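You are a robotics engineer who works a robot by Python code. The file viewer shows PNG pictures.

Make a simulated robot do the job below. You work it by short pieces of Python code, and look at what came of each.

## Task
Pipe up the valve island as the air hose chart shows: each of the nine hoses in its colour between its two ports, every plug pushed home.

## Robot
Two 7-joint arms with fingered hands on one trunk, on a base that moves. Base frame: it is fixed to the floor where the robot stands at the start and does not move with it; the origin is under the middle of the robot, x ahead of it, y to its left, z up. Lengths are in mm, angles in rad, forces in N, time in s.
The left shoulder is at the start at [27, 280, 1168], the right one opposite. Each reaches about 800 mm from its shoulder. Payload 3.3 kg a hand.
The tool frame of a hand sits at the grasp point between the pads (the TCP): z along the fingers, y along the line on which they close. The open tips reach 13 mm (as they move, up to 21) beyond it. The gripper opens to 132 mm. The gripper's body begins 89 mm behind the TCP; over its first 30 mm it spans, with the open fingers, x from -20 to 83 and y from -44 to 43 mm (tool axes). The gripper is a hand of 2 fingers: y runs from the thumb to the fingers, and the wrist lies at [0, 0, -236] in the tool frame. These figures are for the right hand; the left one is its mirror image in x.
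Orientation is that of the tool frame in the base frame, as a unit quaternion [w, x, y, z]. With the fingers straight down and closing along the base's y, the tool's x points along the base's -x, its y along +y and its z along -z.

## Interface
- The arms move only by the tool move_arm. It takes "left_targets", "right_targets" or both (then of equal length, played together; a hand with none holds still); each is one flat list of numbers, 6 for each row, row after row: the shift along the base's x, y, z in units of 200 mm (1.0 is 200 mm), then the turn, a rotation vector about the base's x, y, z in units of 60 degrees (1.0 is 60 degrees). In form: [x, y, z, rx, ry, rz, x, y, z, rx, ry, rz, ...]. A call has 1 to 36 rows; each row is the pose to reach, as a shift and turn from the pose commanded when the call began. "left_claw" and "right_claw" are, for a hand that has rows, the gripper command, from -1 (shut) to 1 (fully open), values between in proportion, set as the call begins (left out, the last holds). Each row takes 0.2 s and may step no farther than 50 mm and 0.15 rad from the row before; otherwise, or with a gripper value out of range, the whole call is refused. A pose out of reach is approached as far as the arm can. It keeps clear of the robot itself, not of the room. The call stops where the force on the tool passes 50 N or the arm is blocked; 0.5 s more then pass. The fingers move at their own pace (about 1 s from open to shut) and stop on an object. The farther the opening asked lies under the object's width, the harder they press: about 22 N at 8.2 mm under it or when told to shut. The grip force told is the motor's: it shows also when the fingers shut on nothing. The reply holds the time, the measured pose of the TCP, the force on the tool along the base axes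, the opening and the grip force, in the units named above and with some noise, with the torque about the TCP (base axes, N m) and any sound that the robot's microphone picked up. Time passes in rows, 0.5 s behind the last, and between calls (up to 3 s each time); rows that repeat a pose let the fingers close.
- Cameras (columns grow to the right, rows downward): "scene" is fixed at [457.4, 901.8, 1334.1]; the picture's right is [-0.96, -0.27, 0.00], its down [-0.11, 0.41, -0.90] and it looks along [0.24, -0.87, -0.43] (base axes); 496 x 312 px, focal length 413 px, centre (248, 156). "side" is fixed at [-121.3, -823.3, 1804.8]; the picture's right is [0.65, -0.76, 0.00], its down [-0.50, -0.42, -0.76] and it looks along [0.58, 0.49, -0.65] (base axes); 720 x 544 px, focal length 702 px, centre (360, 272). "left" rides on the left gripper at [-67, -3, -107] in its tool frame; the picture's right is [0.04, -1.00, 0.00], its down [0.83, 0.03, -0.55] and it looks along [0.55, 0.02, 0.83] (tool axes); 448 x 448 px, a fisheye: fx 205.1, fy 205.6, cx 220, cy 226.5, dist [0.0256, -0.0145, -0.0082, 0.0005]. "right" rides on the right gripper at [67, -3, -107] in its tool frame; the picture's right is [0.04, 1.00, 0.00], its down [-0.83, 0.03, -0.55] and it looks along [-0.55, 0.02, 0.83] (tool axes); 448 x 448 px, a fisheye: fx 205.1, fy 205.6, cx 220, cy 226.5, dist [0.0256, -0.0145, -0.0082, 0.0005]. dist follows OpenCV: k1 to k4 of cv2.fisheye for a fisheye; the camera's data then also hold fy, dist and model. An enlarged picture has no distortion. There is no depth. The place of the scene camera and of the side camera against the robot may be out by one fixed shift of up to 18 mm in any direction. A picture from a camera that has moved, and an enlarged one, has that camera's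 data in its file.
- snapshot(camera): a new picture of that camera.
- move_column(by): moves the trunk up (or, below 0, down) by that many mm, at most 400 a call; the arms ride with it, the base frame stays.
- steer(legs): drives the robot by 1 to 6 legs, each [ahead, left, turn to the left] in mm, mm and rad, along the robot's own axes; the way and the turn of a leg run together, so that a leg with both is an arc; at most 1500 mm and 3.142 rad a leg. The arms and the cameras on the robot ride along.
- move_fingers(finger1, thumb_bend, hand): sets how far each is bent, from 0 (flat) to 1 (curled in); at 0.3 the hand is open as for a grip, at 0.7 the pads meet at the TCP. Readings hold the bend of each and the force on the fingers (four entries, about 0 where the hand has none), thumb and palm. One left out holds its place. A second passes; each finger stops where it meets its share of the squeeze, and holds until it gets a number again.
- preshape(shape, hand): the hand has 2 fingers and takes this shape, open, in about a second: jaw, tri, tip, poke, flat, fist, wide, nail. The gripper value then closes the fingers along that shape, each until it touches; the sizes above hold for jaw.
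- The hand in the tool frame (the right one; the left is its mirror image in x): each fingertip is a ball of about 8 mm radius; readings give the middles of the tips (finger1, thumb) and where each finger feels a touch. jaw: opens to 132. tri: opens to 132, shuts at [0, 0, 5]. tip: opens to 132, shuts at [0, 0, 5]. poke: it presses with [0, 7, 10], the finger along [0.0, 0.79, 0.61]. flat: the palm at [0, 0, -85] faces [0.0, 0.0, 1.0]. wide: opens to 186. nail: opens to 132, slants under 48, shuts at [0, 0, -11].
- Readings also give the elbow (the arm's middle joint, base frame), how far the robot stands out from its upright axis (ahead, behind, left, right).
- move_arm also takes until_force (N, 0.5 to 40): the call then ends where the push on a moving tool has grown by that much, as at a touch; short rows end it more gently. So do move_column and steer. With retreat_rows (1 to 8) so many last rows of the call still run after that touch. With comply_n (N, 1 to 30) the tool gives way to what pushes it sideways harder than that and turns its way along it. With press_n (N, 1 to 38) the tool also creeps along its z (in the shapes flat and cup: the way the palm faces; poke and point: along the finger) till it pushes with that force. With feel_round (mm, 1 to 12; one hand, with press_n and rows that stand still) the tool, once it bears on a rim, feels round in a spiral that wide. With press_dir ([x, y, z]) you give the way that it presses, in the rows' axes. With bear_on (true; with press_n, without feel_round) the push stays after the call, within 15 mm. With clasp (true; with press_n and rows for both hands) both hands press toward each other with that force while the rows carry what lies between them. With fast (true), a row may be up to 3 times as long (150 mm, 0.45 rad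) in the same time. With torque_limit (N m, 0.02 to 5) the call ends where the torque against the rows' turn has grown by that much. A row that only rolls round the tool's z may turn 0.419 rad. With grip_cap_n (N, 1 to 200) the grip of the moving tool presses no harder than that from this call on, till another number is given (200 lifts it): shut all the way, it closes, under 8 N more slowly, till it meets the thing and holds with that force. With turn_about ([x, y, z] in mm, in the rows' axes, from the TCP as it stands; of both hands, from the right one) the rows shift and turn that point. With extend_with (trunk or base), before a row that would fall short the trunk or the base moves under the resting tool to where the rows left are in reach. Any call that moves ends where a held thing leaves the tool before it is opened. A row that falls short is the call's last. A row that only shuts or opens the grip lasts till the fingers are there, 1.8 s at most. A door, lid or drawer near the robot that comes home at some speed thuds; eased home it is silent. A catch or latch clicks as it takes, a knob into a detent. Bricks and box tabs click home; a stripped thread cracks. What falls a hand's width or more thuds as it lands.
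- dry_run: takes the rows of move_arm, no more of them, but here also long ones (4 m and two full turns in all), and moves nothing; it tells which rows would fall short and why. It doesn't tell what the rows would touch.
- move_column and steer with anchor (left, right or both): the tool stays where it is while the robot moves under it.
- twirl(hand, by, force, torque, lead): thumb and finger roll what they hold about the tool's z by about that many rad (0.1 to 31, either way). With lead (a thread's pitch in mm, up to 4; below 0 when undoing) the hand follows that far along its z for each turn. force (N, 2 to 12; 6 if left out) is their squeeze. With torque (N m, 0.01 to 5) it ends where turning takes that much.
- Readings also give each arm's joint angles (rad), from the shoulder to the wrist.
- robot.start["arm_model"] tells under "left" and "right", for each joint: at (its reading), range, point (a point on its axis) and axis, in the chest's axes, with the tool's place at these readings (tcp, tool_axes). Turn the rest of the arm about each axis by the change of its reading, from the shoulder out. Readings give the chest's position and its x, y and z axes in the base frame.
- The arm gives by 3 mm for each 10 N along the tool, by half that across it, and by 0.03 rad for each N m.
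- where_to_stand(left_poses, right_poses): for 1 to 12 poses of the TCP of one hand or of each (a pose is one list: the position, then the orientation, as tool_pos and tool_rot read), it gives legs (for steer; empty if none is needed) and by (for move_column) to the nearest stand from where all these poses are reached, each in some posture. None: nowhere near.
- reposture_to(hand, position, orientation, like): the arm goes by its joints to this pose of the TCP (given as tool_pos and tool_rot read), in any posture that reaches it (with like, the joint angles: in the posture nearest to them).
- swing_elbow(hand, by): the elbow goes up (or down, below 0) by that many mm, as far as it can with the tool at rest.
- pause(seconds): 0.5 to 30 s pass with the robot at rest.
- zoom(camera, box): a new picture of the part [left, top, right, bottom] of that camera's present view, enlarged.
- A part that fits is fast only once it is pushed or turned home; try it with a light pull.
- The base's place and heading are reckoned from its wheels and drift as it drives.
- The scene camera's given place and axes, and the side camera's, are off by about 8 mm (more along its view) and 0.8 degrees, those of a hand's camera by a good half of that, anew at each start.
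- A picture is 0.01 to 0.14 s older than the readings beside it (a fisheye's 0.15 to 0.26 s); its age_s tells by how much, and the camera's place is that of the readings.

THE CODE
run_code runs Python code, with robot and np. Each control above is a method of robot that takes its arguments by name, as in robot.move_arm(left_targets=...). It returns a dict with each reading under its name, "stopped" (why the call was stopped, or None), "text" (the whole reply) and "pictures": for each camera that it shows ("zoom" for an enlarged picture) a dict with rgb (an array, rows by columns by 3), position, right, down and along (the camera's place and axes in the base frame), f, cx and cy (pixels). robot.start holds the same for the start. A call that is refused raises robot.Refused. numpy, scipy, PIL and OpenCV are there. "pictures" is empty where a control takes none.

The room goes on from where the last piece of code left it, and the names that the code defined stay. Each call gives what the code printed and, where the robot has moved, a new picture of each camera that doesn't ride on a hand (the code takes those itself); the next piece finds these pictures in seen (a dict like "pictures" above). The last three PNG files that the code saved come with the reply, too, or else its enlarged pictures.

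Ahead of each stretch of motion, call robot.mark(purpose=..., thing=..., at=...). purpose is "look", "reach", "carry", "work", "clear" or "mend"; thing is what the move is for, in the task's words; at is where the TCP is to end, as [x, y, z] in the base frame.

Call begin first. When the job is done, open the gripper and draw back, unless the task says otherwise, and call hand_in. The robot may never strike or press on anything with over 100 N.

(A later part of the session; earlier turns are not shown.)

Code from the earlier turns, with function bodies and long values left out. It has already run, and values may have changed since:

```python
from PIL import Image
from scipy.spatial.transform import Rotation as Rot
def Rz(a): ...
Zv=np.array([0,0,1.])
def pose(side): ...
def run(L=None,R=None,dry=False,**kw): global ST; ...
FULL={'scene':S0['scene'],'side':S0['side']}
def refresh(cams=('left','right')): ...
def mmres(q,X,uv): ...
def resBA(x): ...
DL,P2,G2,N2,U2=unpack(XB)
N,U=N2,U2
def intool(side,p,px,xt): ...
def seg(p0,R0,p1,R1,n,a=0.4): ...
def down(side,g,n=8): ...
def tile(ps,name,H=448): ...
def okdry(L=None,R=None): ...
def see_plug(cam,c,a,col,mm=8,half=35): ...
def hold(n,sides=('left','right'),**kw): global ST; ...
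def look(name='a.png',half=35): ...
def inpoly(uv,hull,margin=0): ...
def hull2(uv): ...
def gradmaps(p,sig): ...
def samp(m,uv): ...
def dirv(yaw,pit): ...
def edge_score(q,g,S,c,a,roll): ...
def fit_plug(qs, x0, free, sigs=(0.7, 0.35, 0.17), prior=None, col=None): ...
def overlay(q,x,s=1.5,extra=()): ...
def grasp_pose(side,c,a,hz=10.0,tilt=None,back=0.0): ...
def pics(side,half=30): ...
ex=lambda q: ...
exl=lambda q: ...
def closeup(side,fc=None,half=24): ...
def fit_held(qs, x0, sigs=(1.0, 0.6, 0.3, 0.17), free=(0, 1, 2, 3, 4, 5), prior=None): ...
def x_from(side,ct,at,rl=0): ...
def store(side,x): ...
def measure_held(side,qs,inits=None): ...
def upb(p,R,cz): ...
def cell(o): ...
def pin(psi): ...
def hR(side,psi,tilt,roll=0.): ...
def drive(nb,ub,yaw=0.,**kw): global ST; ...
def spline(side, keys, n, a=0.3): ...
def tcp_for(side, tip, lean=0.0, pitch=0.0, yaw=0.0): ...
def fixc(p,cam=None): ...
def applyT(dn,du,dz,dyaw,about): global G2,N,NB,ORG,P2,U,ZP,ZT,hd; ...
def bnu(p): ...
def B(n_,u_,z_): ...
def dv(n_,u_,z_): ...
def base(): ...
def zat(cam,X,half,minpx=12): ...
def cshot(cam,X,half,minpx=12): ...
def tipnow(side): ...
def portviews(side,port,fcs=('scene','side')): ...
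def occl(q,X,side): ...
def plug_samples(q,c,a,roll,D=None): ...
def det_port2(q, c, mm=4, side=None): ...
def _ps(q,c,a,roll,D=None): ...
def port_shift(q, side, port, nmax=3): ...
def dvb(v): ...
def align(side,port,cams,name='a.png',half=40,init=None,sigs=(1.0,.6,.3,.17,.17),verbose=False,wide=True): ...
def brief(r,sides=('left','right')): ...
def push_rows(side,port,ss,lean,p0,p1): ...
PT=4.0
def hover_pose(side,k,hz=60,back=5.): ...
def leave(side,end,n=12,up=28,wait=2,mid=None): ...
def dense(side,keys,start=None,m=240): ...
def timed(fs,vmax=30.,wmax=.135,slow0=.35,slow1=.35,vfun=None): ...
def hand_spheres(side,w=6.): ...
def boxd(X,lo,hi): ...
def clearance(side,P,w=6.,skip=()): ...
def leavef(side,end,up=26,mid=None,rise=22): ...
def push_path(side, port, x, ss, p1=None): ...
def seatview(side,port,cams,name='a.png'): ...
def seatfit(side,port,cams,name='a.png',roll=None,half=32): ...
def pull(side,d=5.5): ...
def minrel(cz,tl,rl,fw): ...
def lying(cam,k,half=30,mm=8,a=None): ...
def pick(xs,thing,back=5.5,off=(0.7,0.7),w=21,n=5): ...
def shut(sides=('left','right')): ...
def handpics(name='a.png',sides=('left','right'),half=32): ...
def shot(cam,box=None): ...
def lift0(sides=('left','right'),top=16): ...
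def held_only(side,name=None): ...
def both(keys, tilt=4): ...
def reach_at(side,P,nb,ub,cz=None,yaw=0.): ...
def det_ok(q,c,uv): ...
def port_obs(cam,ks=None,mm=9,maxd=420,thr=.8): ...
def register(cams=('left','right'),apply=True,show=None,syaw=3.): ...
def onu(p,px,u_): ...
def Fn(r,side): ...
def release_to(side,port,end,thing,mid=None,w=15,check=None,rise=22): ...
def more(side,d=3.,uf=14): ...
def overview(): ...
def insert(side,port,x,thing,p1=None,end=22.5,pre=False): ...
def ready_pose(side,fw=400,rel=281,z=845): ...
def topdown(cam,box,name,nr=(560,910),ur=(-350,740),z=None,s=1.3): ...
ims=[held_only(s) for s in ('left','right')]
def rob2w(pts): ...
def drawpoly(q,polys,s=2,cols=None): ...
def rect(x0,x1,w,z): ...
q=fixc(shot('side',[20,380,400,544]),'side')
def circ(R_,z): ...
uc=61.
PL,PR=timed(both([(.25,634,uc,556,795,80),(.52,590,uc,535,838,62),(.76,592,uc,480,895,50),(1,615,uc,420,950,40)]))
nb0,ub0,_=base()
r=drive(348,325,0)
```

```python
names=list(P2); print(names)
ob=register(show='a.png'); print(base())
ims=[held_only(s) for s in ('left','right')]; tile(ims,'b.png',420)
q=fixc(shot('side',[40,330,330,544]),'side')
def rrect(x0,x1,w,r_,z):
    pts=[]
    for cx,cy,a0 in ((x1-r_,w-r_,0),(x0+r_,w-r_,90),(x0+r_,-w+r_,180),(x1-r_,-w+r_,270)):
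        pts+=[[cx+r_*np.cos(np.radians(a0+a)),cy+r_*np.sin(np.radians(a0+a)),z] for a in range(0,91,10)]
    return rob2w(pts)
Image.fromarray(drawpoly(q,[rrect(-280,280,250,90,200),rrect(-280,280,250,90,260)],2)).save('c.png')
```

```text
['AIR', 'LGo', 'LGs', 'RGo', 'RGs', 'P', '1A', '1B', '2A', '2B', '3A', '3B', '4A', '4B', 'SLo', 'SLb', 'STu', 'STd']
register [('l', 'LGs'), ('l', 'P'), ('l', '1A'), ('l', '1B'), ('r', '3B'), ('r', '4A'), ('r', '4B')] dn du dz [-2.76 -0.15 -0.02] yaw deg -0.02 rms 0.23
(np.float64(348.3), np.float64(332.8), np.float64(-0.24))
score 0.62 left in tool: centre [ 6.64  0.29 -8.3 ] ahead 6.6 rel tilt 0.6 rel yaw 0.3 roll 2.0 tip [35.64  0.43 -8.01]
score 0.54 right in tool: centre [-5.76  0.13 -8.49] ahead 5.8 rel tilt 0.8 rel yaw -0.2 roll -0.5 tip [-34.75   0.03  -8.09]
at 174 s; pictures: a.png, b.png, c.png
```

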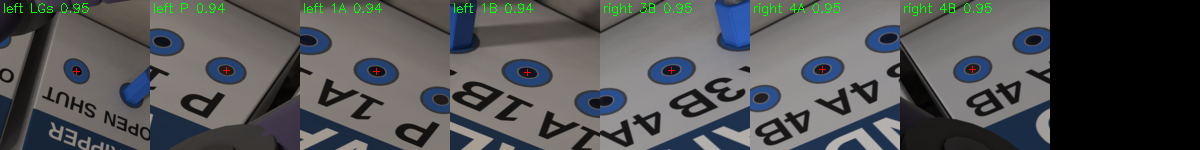

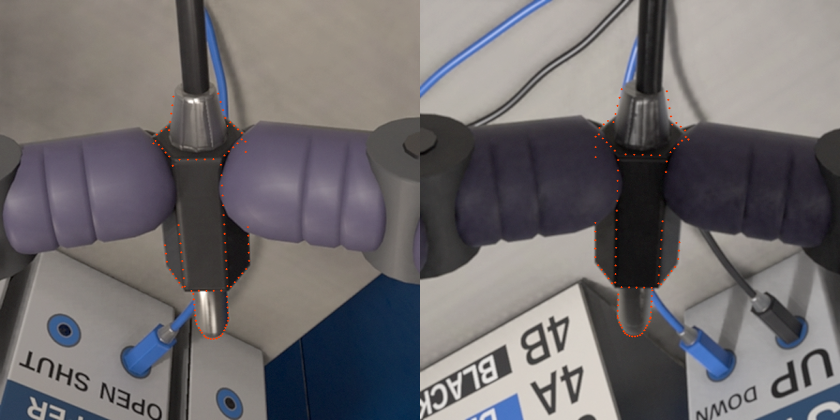

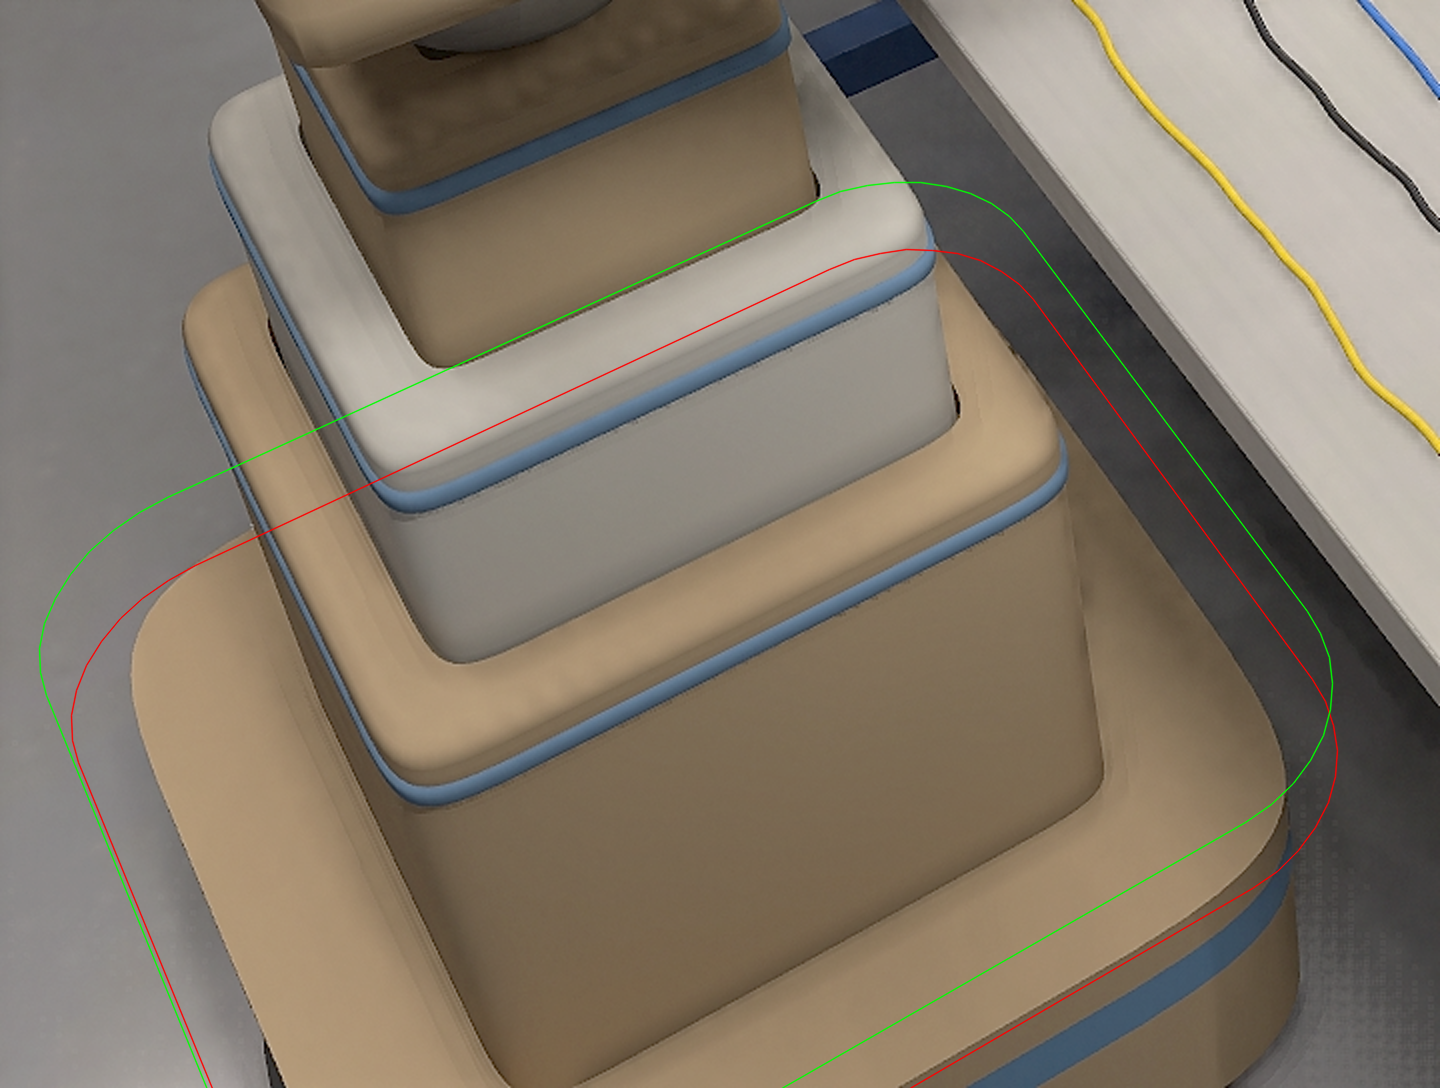

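```python
def approach(side,port,lean,pitch,keys0=(),gap=4.5):
    g=tcp_for(side,P2[port]-N*gap,lean,pitch); p0,R0=pose(side)
    def Rk(k): return Rot.from_rotvec(Rot.from_matrix(g[1]@R0.T).as_rotvec()*k).as_matrix()@R0
    b0=bnu(p0); bg=bnu(g[0])
    ks=list(keys0) or [(.5,B(b0[0]+(bg[0]-b0[0])*.52,b0[1]+(bg[1]-b0[1])*.65,bg[2]+(b0[2]-bg[2])*.5),Rk(.68))]
    ks+=[(.82,g[0]-N*24+Zv*11,Rk(.97)),(1,*g)]
    return dense(side,ks),g
fL,gL=approach('left','RGs',0,2)
fR=dense('right',[(.85,B(738,152,936),hR('right',-35,4)),(1,B(740,154,935),hR('right',-35,4))])
PL,PR=timed([fL,fR],vmax=28,slow1=.2); print(len(PL),clearance('left',PL),clearance('right',PR))
if okdry(PL,PR):
    robot.mark(purpose='carry',thing='black hose plug to RIGHT GRIPPER SHUT',at=[float(v) for v in gL[0]])
    r=run(PL,PR); brief(r)
    x,_=align('left','RGs',['left','scene'],'a.png',half=36)
```

```text
11 {'box': (23.3, 10)} {}
t 177.2 stopped None
left nuz [865.71 514.48 802.3 ] F [-0.52 -0.36  0.8 ] T [-0.02, 0.02, -0.01] w 6.2 g 21.9 ff [19.8 19.7  0. ] q [ 1.81  0.09 -2.22  1.05 -1.07  0.43  1.03]
right nuz [739.79 152.52 933.4 ] F [-0.38 -0.11 -0.3 ] T [0.04, -0.03, -0.02] w 5.2 g 22.2 ff [20.6 20.4  0. ] q [ 2.27  0.3  -2.05  1.88 -1.17  0.45  2.13]
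  > stops so far: 1
[('left', [('RGs', [0.69, 0.11], 0.65)]), ('scene', [('RGs', [0.33, 0.25], 0.61), ('RGo', [0.29, 0.47], 0.57)])]
    0.533 tip-port [-2.77 -0.82 -1.06] yaw -0.5 pitch 2.1
    0.532 tip-port [-2.74 -0.8  -1.06] yaw -0.5 pitch 2.1
    0.528 tip-port [-2.82 -0.76 -1.02] yaw -0.4 pitch 2.1
left in tool: centre [ 7.29  1.14 -7.18] ahead 7.3 rel tilt 0.5 rel yaw 0.6 roll 3.6 tip [36.29  1.46 -6.9 ]
at 177 s; pictures: scene, side, a.png
```

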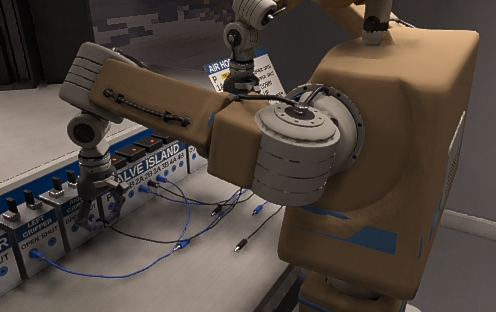

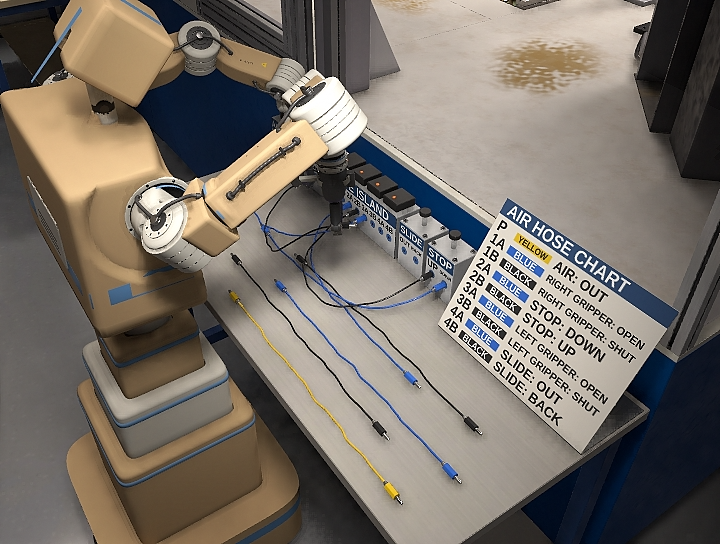

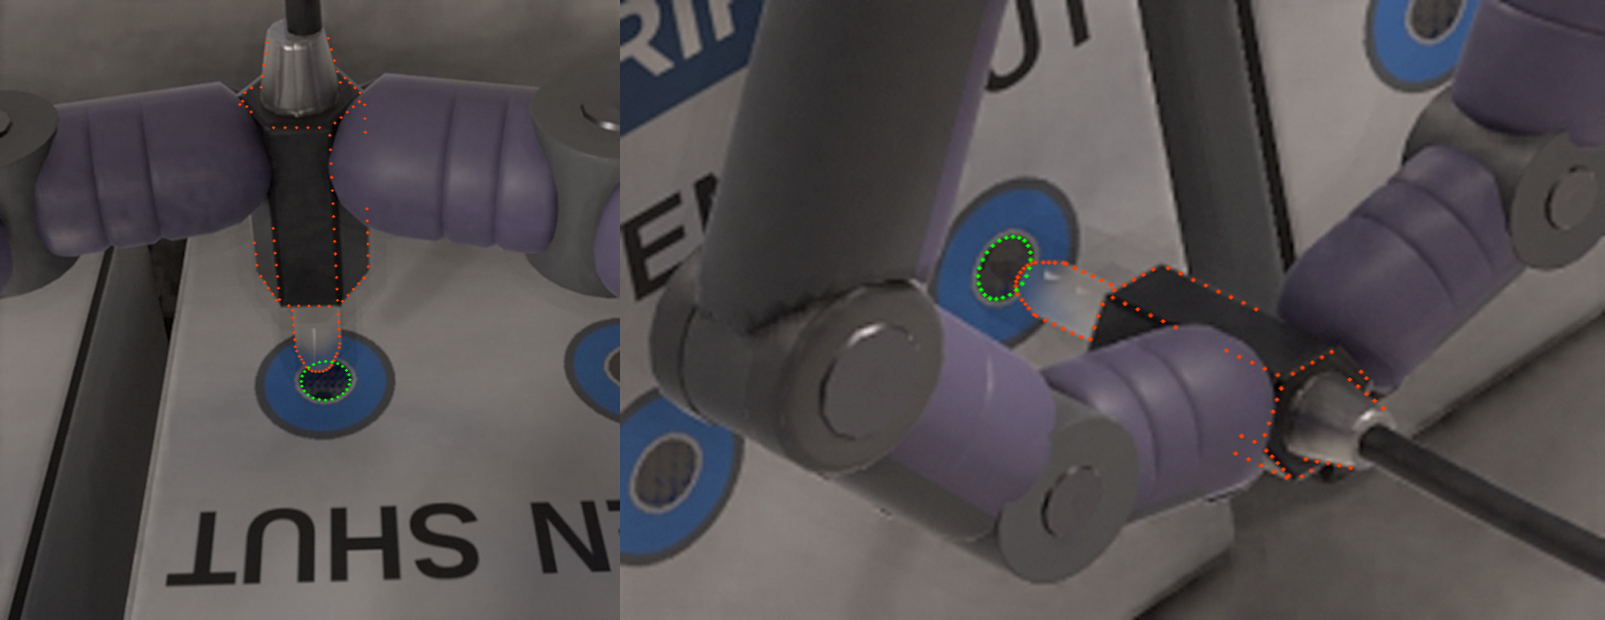

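```python
r=insert('left','RGs',x,'black hose plug into RIGHT GRIPPER SHUT',pre=True); print(r.get('snap'),r.get('pull'))
seatview('left','RGs',['left','scene'])
```

```text
{'box': (8.4, 1), 'knob': (20.2, 1)}
t 178.4 stopped None
left nuz [872.33 515.34 804.7 ] F [-3.79 -1.3  -2.1 ] T [0.0, 0.03, -0.03] w 6.2 g 22.1 ff [20.6 18.9  0. ] q [ 1.81  0.06 -2.24  0.98 -1.07  0.47  1.01]
  > stops so far: 1
t 179.9 stopped None
left nuz [886.36 513.96 802.8 ] F [-12.05  -0.44   0.2 ] T [-0.04, -0.08, -0.01] w 5.7 g 21.8 ff [20.  18.8  0.1] q [ 1.77 -0.02 -2.29  0.77 -1.1   0.58  0.91]
  > heard: snap
  > stops so far: 1
t 180.9 stopped None
left nuz [886.04 513.97 803.3 ] F [ 3.09 -1.61 -1.89] T [0.02, 0.04, 0.02] w 5.8 g 21.8 ff [20.4 18.3  0. ] q [ 1.78  0.01 -2.25  0.83 -1.1   0.53  0.93]
  > stops so far: 1
True 3.094450553965375
at 181 s; pictures: scene, side, a.png
```

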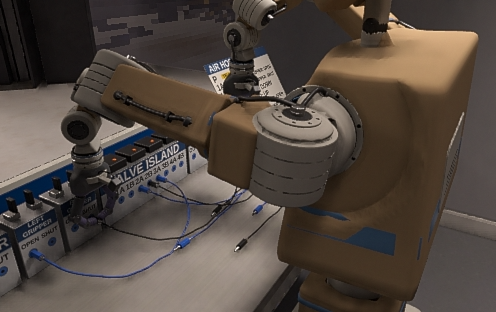

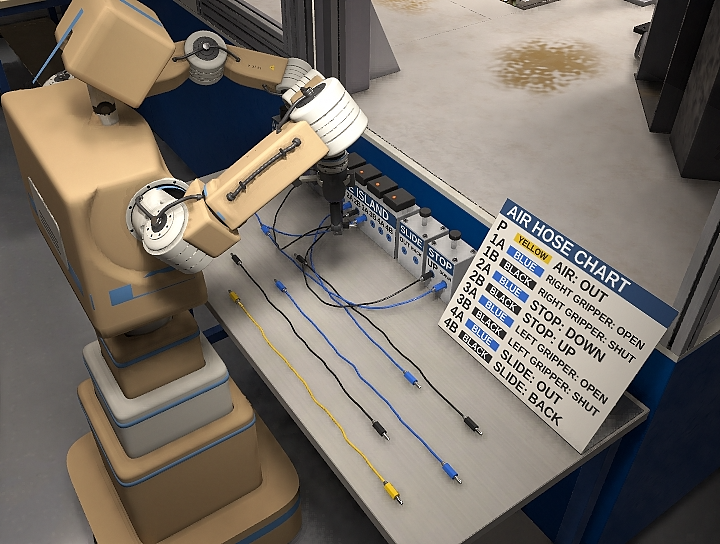

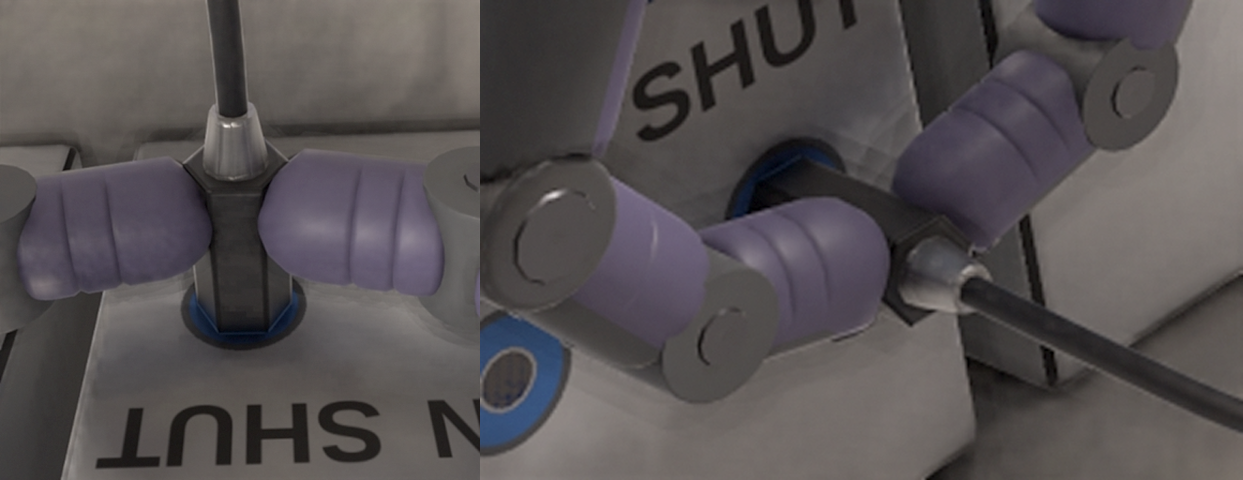

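```python
r=release_to('left','RGs',ready_pose('left',z=850),'black hose plug in RIGHT GRIPPER SHUT',w=16)
for st in ((300,385,30),(300,395,32),(305,400,30),(302,410,28)):
    print(st,[reach_at('right',tcp_for('right',P2['1B']+N*s,13,3),*st[:2],yaw=st[2]) for s in (-5,22)])
for lean in (10,12,13,14,16):
    print(lean,clearance('right',[tcp_for('right',P2['1B']+N*16.5,lean,3)],6),clearance('right',[tcp_for('right',P2['1B']+N*16.5,lean,3)],15))
overview()
```

```text
17 {'box': (7.2, 0), 'knob': (19.1, 0)}
t 186.4 stopped None
left nuz [745.81 614.55 849.9 ] F [ 0.32 -0.74  0.2 ] T [-0.02, 0.02, 0.04] w 14.8 g 0.1 ff [0.1 0.  0. ] q [ 2.01  0.58 -2.06  1.85 -1.29  0.22  2.79]
  > stops so far: 1
(300, 385, 30) [(0.0, 0.14, 0.9), (0.0, 0.12, 0.53)]
(300, 395, 32) [(0.0, 0.15, 1.08), (0.0, 0.13, 0.81)]
(305, 400, 30) [(0.0, 0.15, 1.05), (0.0, 0.13, 0.77)]
(302, 410, 28) [(0.0, 0.15, 0.98), (0.0, 0.12, 0.65)]
10 {'box': (2.0, 0), 'valve': (12.4, 0), 'knob': (20.4, 0), 'plug': (-0.5, 0)} {'box': (2.0, 0), 'valve': (12.4, 0), 'knob': (20.4, 0), 'plug': (-2.1, 0)}
12 {'box': (1.1, 0), 'valve': (12.4, 0), 'knob': (20.3, 0), 'plug': (0.4, 0)} {'box': (1.1, 0), 'valve': (12.4, 0), 'knob': (20.3, 0), 'plug': (-1.1, 0)}
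13 {'box': (0.7, 0), 'valve': (12.4, 0), 'knob': (20.3, 0), 'plug': (0.8, 0)} {'box': (0.7, 0), 'valve': (12.4, 0), 'knob': (20.3, 0), 'plug': (-0.6, 0)}
14 {'box': (0.4, 0), 'valve': (12.4, 0), 'knob': (20.3, 0), 'plug': (1.3, 0)} {'box': (0.4, 0), 'valve': (12.4, 0), 'knob': (20.3, 0), 'plug': (-0.0, 0)}
16 {'box': (-0.2, 0), 'valve': (12.3, 0), 'knob': (20.2, 0), 'plug': (2.2, 0)} {'box': (-0.2, 0), 'valve': (12.3, 0), 'knob': (20.2, 0), 'plug': (0.9, 0)}
at 186 s; pictures: scene, side, b.png, c.png
```

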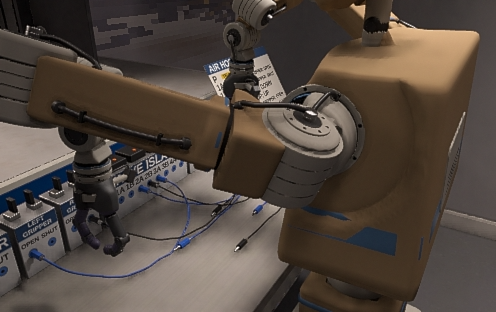

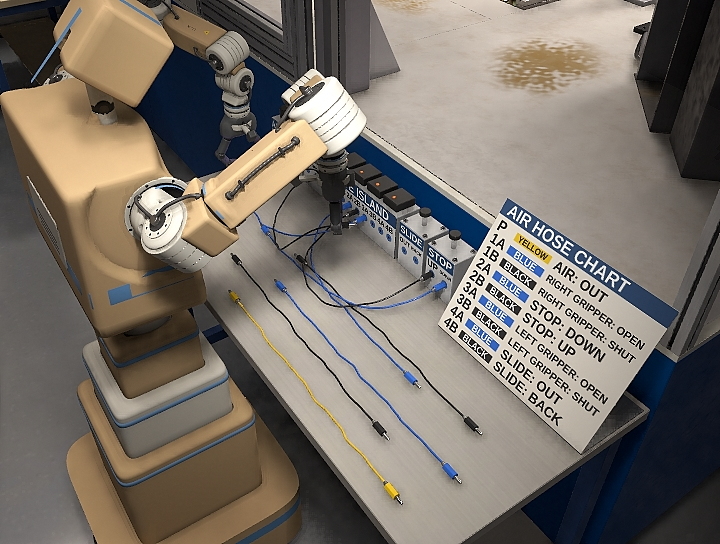

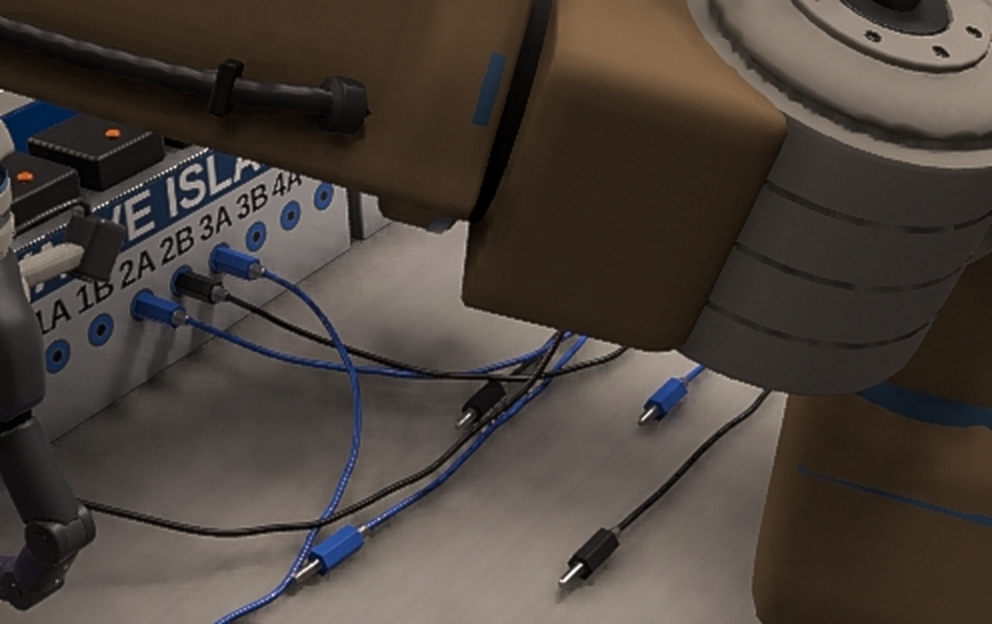

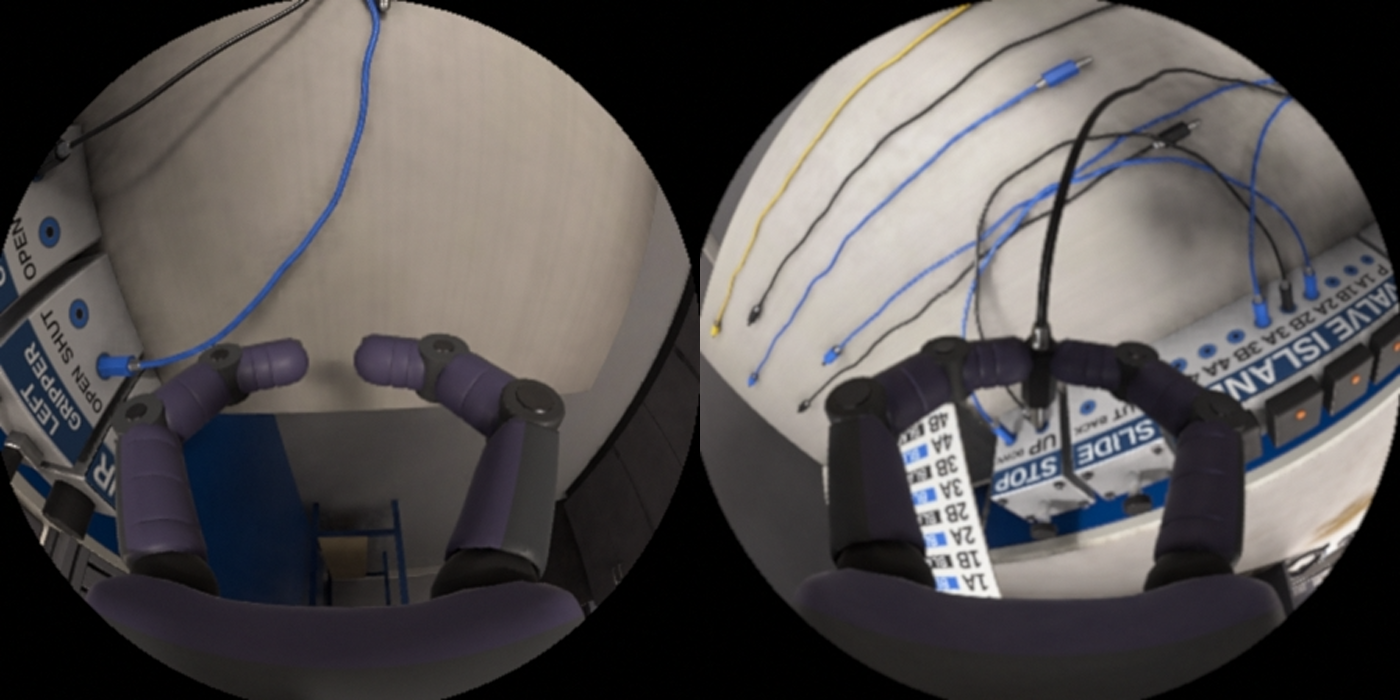

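```python
def ride(side,nb,ub,yaw):
    b=base(); p=bnu(pose(side)[0]); d=Rz(np.radians(yaw-b[2]))@np.array([p[0]-b[0],p[1]-b[1],0]); return B(nb+d[0],ub+d[1],p[2])
print(bnu(ride('right',303,400,30)),bnu(ride('left',303,400,30)))
robot.mark(purpose='carry',thing='black hose plug to 1B',at=[float(v) for v in ride('right',303,400,30)])
r=drive(303,400,30); brief(r); print(base())
ob=register(cams=('right',),show='a.png',syaw=12.); print(base())
im=held_only('right'); overview()
```

```text
[731.63 442.32 934.5 ] [504.52 843.61 849.9 ]
t 188.4 stopped None
left nuz [498.67 845.27 850.3 ] F [0.21 0.37 0.2 ] T [0.0, -0.02, -0.02] w 14.8 g 0.1 ff [0.  0.1 0. ] q [ 2.01  0.58 -2.06  1.84 -1.29  0.22  2.79]
right nuz [730.7  447.38 934.2 ] F [ 0.37 -0.21  0.8 ] T [0.02, -0.02, -0.01] w 5.1 g 21.8 ff [21.  20.5  0. ] q [ 2.27  0.3  -2.05  1.87 -1.17  0.45  2.13]
  > stops so far: 1
(np.float64(302.3), np.float64(400.9), np.float64(30.59))
register [('r', 'P'), ('r', '1B')] dn du dz [-2.12  2.98 -0.01] yaw deg 0.01 rms 0.34
(np.float64(304.4), np.float64(398.1), np.float64(30.58))
score 0.57 right in tool: centre [-6.51  0.12 -7.8 ] ahead 6.5 rel tilt 1.9 rel yaw -0.1 roll 2.7 tip [-35.49   0.06  -6.85]
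at 188 s; pictures: scene, side, a.png, b.png, c.png
```

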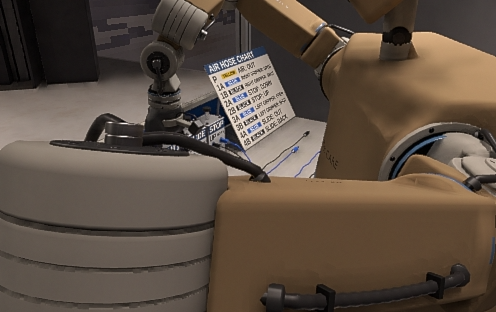

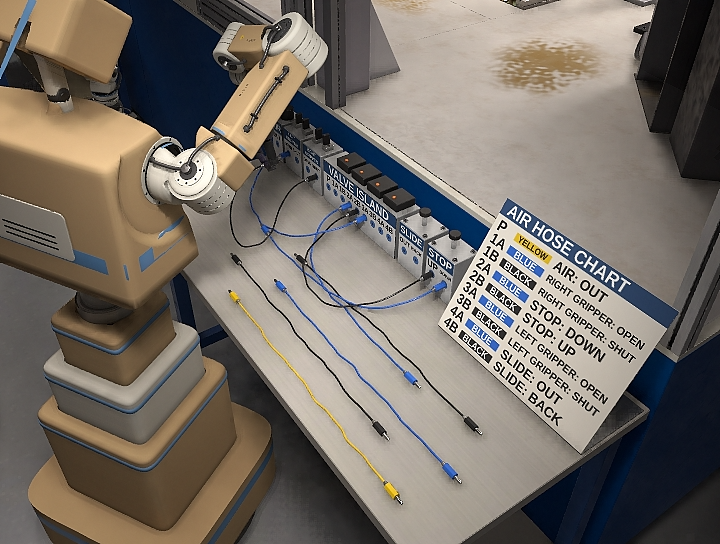

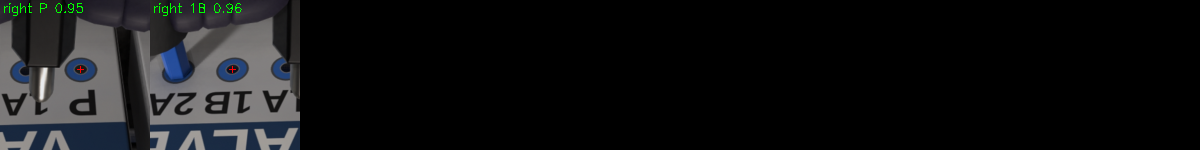

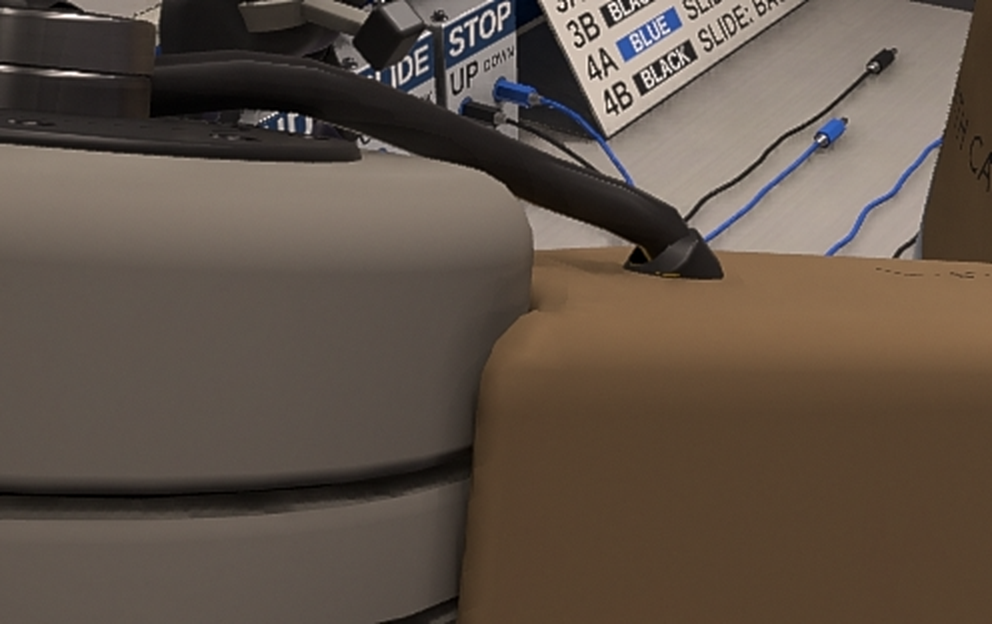

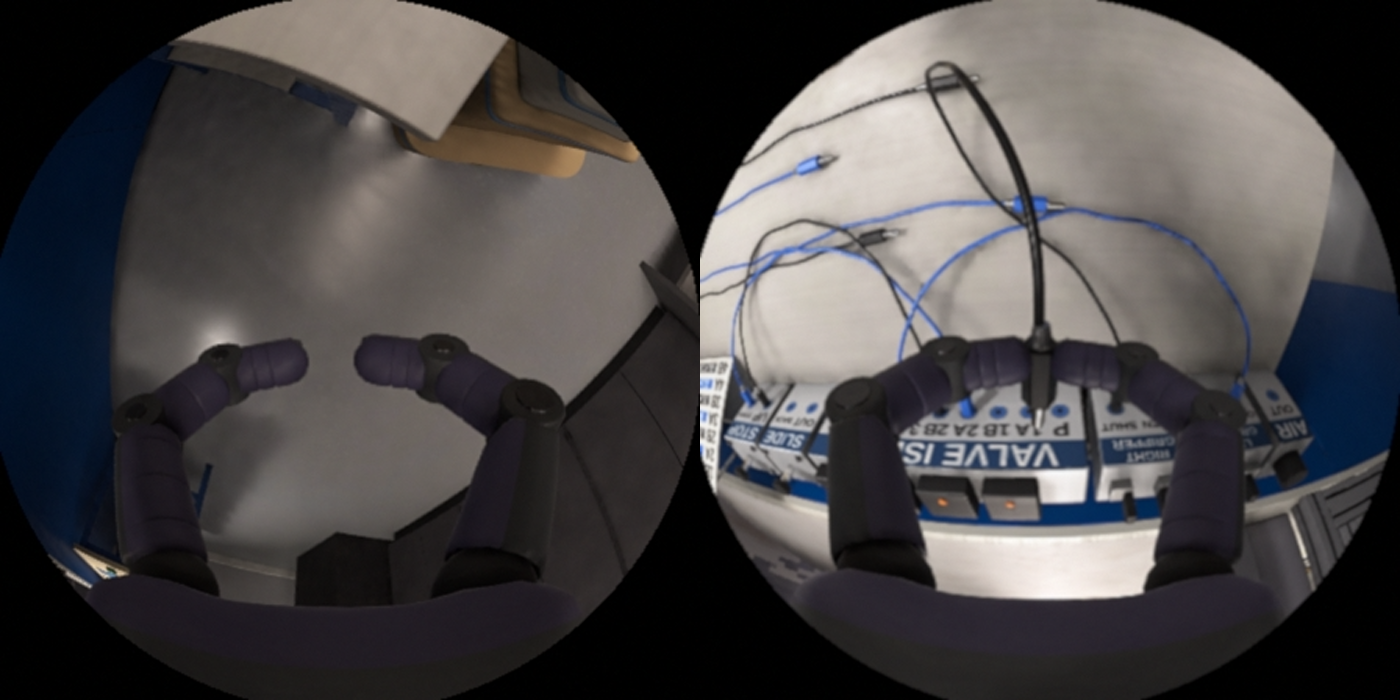

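```python
fR,gR=approach('right','1B',13,3.5)
PR=timed([fR],vmax=28,slow1=.2)[0]; print(len(PR),clearance('right',PR))
if okdry(None,PR+[tcp_for('right',P2['1B']+N*22,13,3.5)]):
    robot.mark(purpose='carry',thing='black hose plug to 1B',at=[float(v) for v in gR[0]])
    r=run(None,PR); brief(r,('right',))
    x,_=align('right','1B',['right','side'],'a.png',half=36)
```

```text
10 {'box': (24.2, 9), 'plug': (6.8, 9)}
t 191.7 stopped None
right nuz [865.26 389.03 802.5 ] F [-0.19 -0.06  0.3 ] T [0.02, -0.09, 0.02] w 5.1 g 21.8 ff [21.  20.5  0.1] q [ 1.88  0.18 -2.35  1.23 -1.19  0.38  1.53]
  > stops so far: 1
[('right', [('1B', [1.06, 0.68], 0.69)]), ('side', [('1B', [0.24, 0.32], 0.61)])]
    0.395 tip-port [-5.78 -2.06  1.17] yaw 0.2 pitch 3.7
    0.394 tip-port [-5.77 -2.04  1.13] yaw 0.2 pitch 3.6
    0.37 tip-port [-6.24 -2.62  1.43] yaw -1.7 pitch 5.2
right in tool: centre [-5.26 -0.91 -8.29] ahead 5.3 rel tilt 1.9 rel yaw -0.1 roll -4.2 tip [-34.24  -0.98  -7.34]
at 192 s; pictures: scene, side, a.png
```

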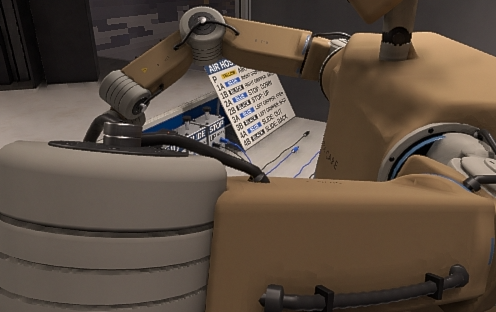

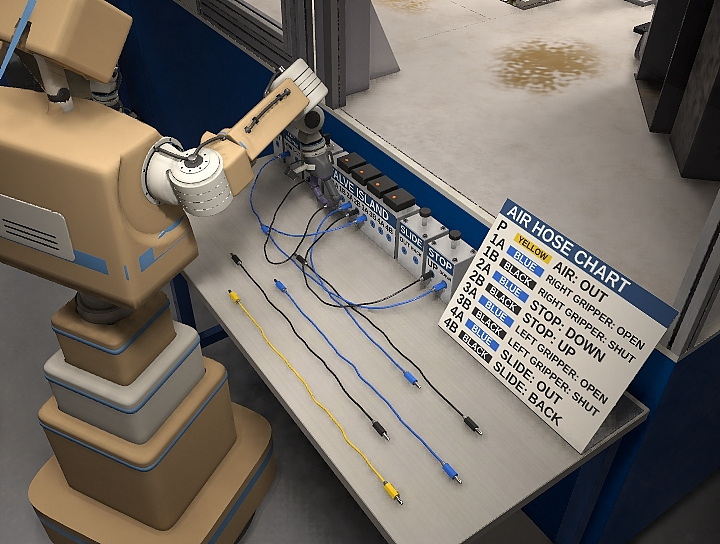

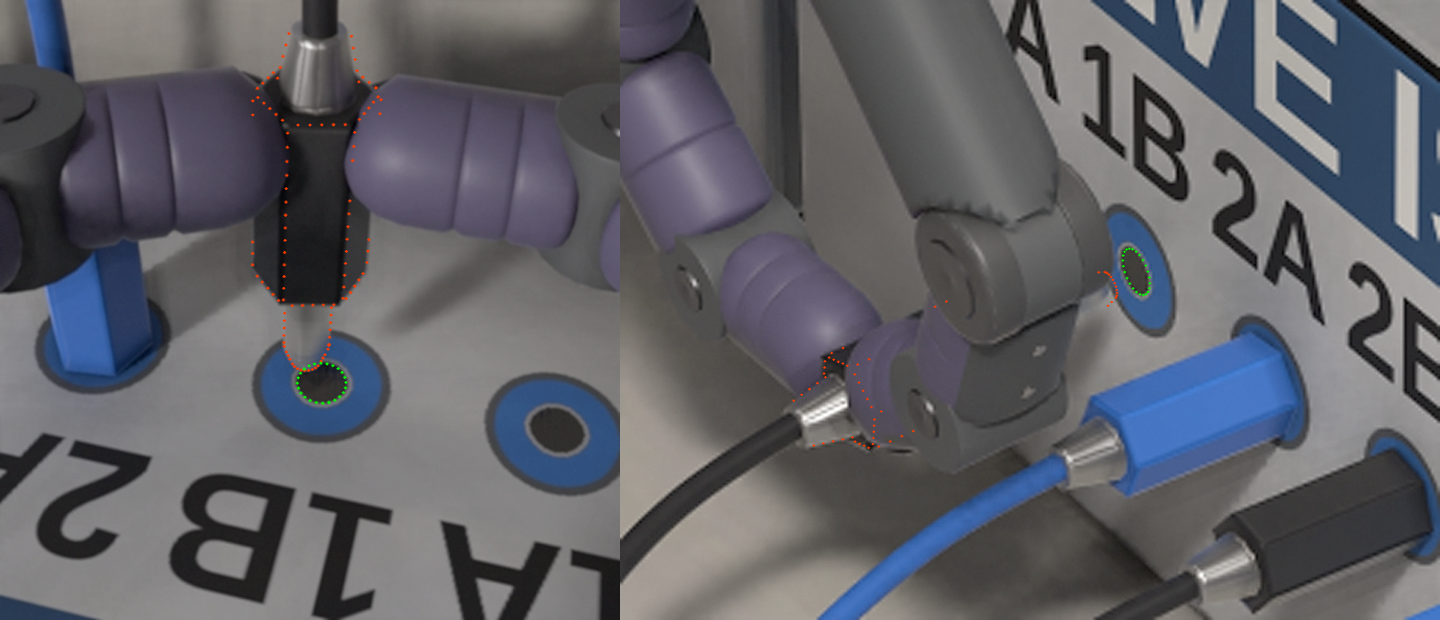

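```python
r=insert('right','1B',x,'black hose plug into 1B',pre=True); print(r.get('snap'),r.get('pull'))
seatview('right','1B',['right','side'])
```

```text
{'box': (3.2, 1), 'valve': (14.5, 1), 'knob': (22.3, 1), 'plug': (2.2, 0)}
t 192.9 stopped None
right nuz [875.13 392.7  800.5 ] F [-1.48 -0.63 -2.2 ] T [-0.02, 0.04, -0.01] w 5.1 g 21.8 ff [21.2 20.7  0. ] q [ 1.86  0.15 -2.37  1.13 -1.19  0.42  1.48]
  > stops so far: 1
t 194.7 stopped None
right nuz [888.94 392.09 802.4 ] F [-14.69  -3.18   2.3 ] T [0.02, -0.07, -0.08] w 4.6 g 21.7 ff [20.4 24.3  0.1] q [ 1.8   0.12 -2.36  0.96 -1.24  0.44  1.36]
  > heard: snap
  > stops so far: 1
t 195.6 stopped None
right nuz [888.51 391.76 802.5 ] F [ 3.17 -0.25  1.03] T [0.03, 0.03, 0.02] w 4.6 g 22.5 ff [22.3 22.4  0. ] q [ 1.81  0.14 -2.34  1.01 -1.24  0.41  1.39]
  > stops so far: 1
True 3.1733786691684314
at 196 s; pictures: scene, side, a.png
```

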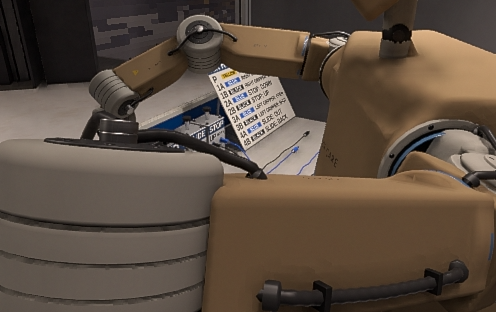

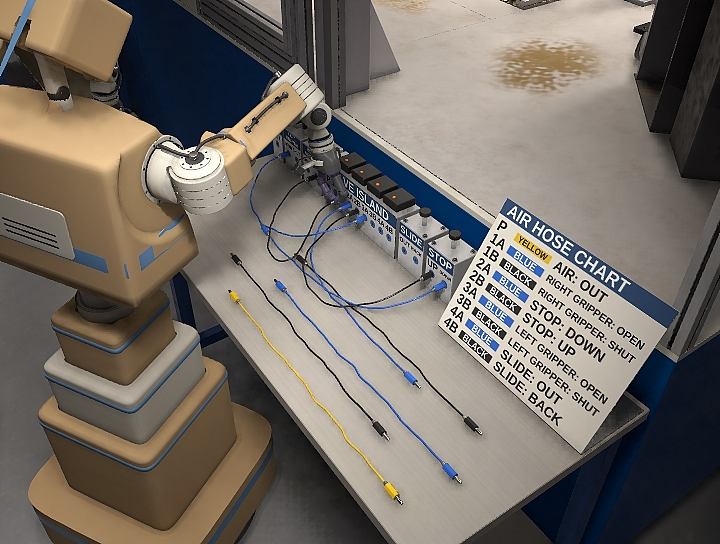

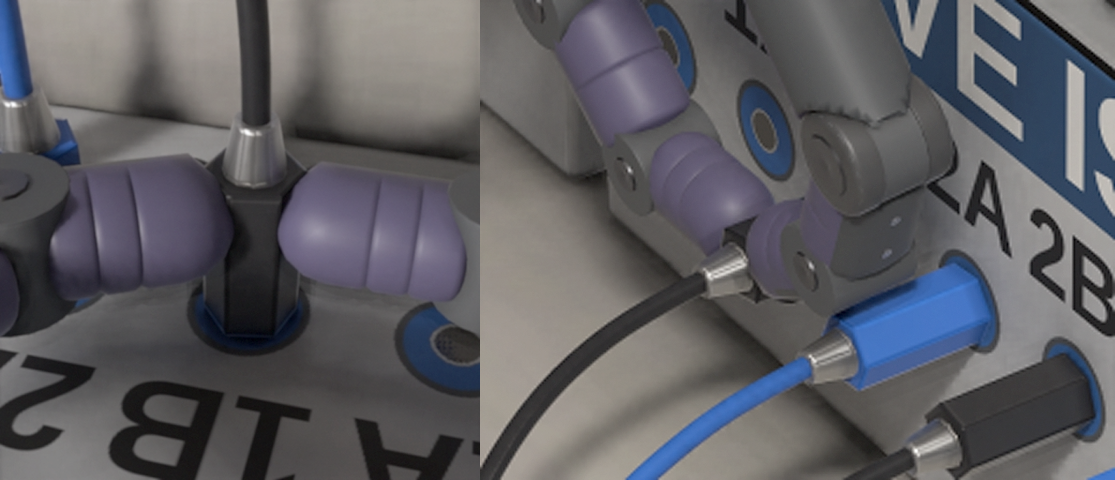

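```python
def ready_pose(side,fw=400,rel=281,z=845):
    nb,ub,yw=base(); sg=1 if side=='left' else -1; d=Rz(np.radians(yw))@np.array([fw,sg*rel,0])
    return B(nb+d[0],ub+d[1],z),hR(side,90*sg+yw,PT)
e=ready_pose('right',fw=385,z=862); print(bnu(e[0]))
r=release_to('right','1B',e,'black hose plug in 1B',w=15,rise=10)
refresh(); im=topdown('side',[190,130,430,330],'a.png',nr=(560,910),ur=(150,720),s=2.2)
tile([FULL['right']],'b.png',900)
```

```text
[779.11 351.85 862.  ]
13 {'box': (2.1, 1), 'valve': (13.6, 0), 'knob': (21.3, 0), 'plug': (0.7, 1)}
t 199.3 stopped None
right nuz [775.65 351.44 861.5 ] F [0.55 0.26 0.8 ] T [-0.02, 0.01, -0.03] w 14.5 g 0.0 ff [0.1 0.  0. ] q [ 2.07  0.58 -2.09  1.93 -1.27  0.24  2.86]
  > stops so far: 1
at 199 s; pictures: scene, side, a.png, b.png
```

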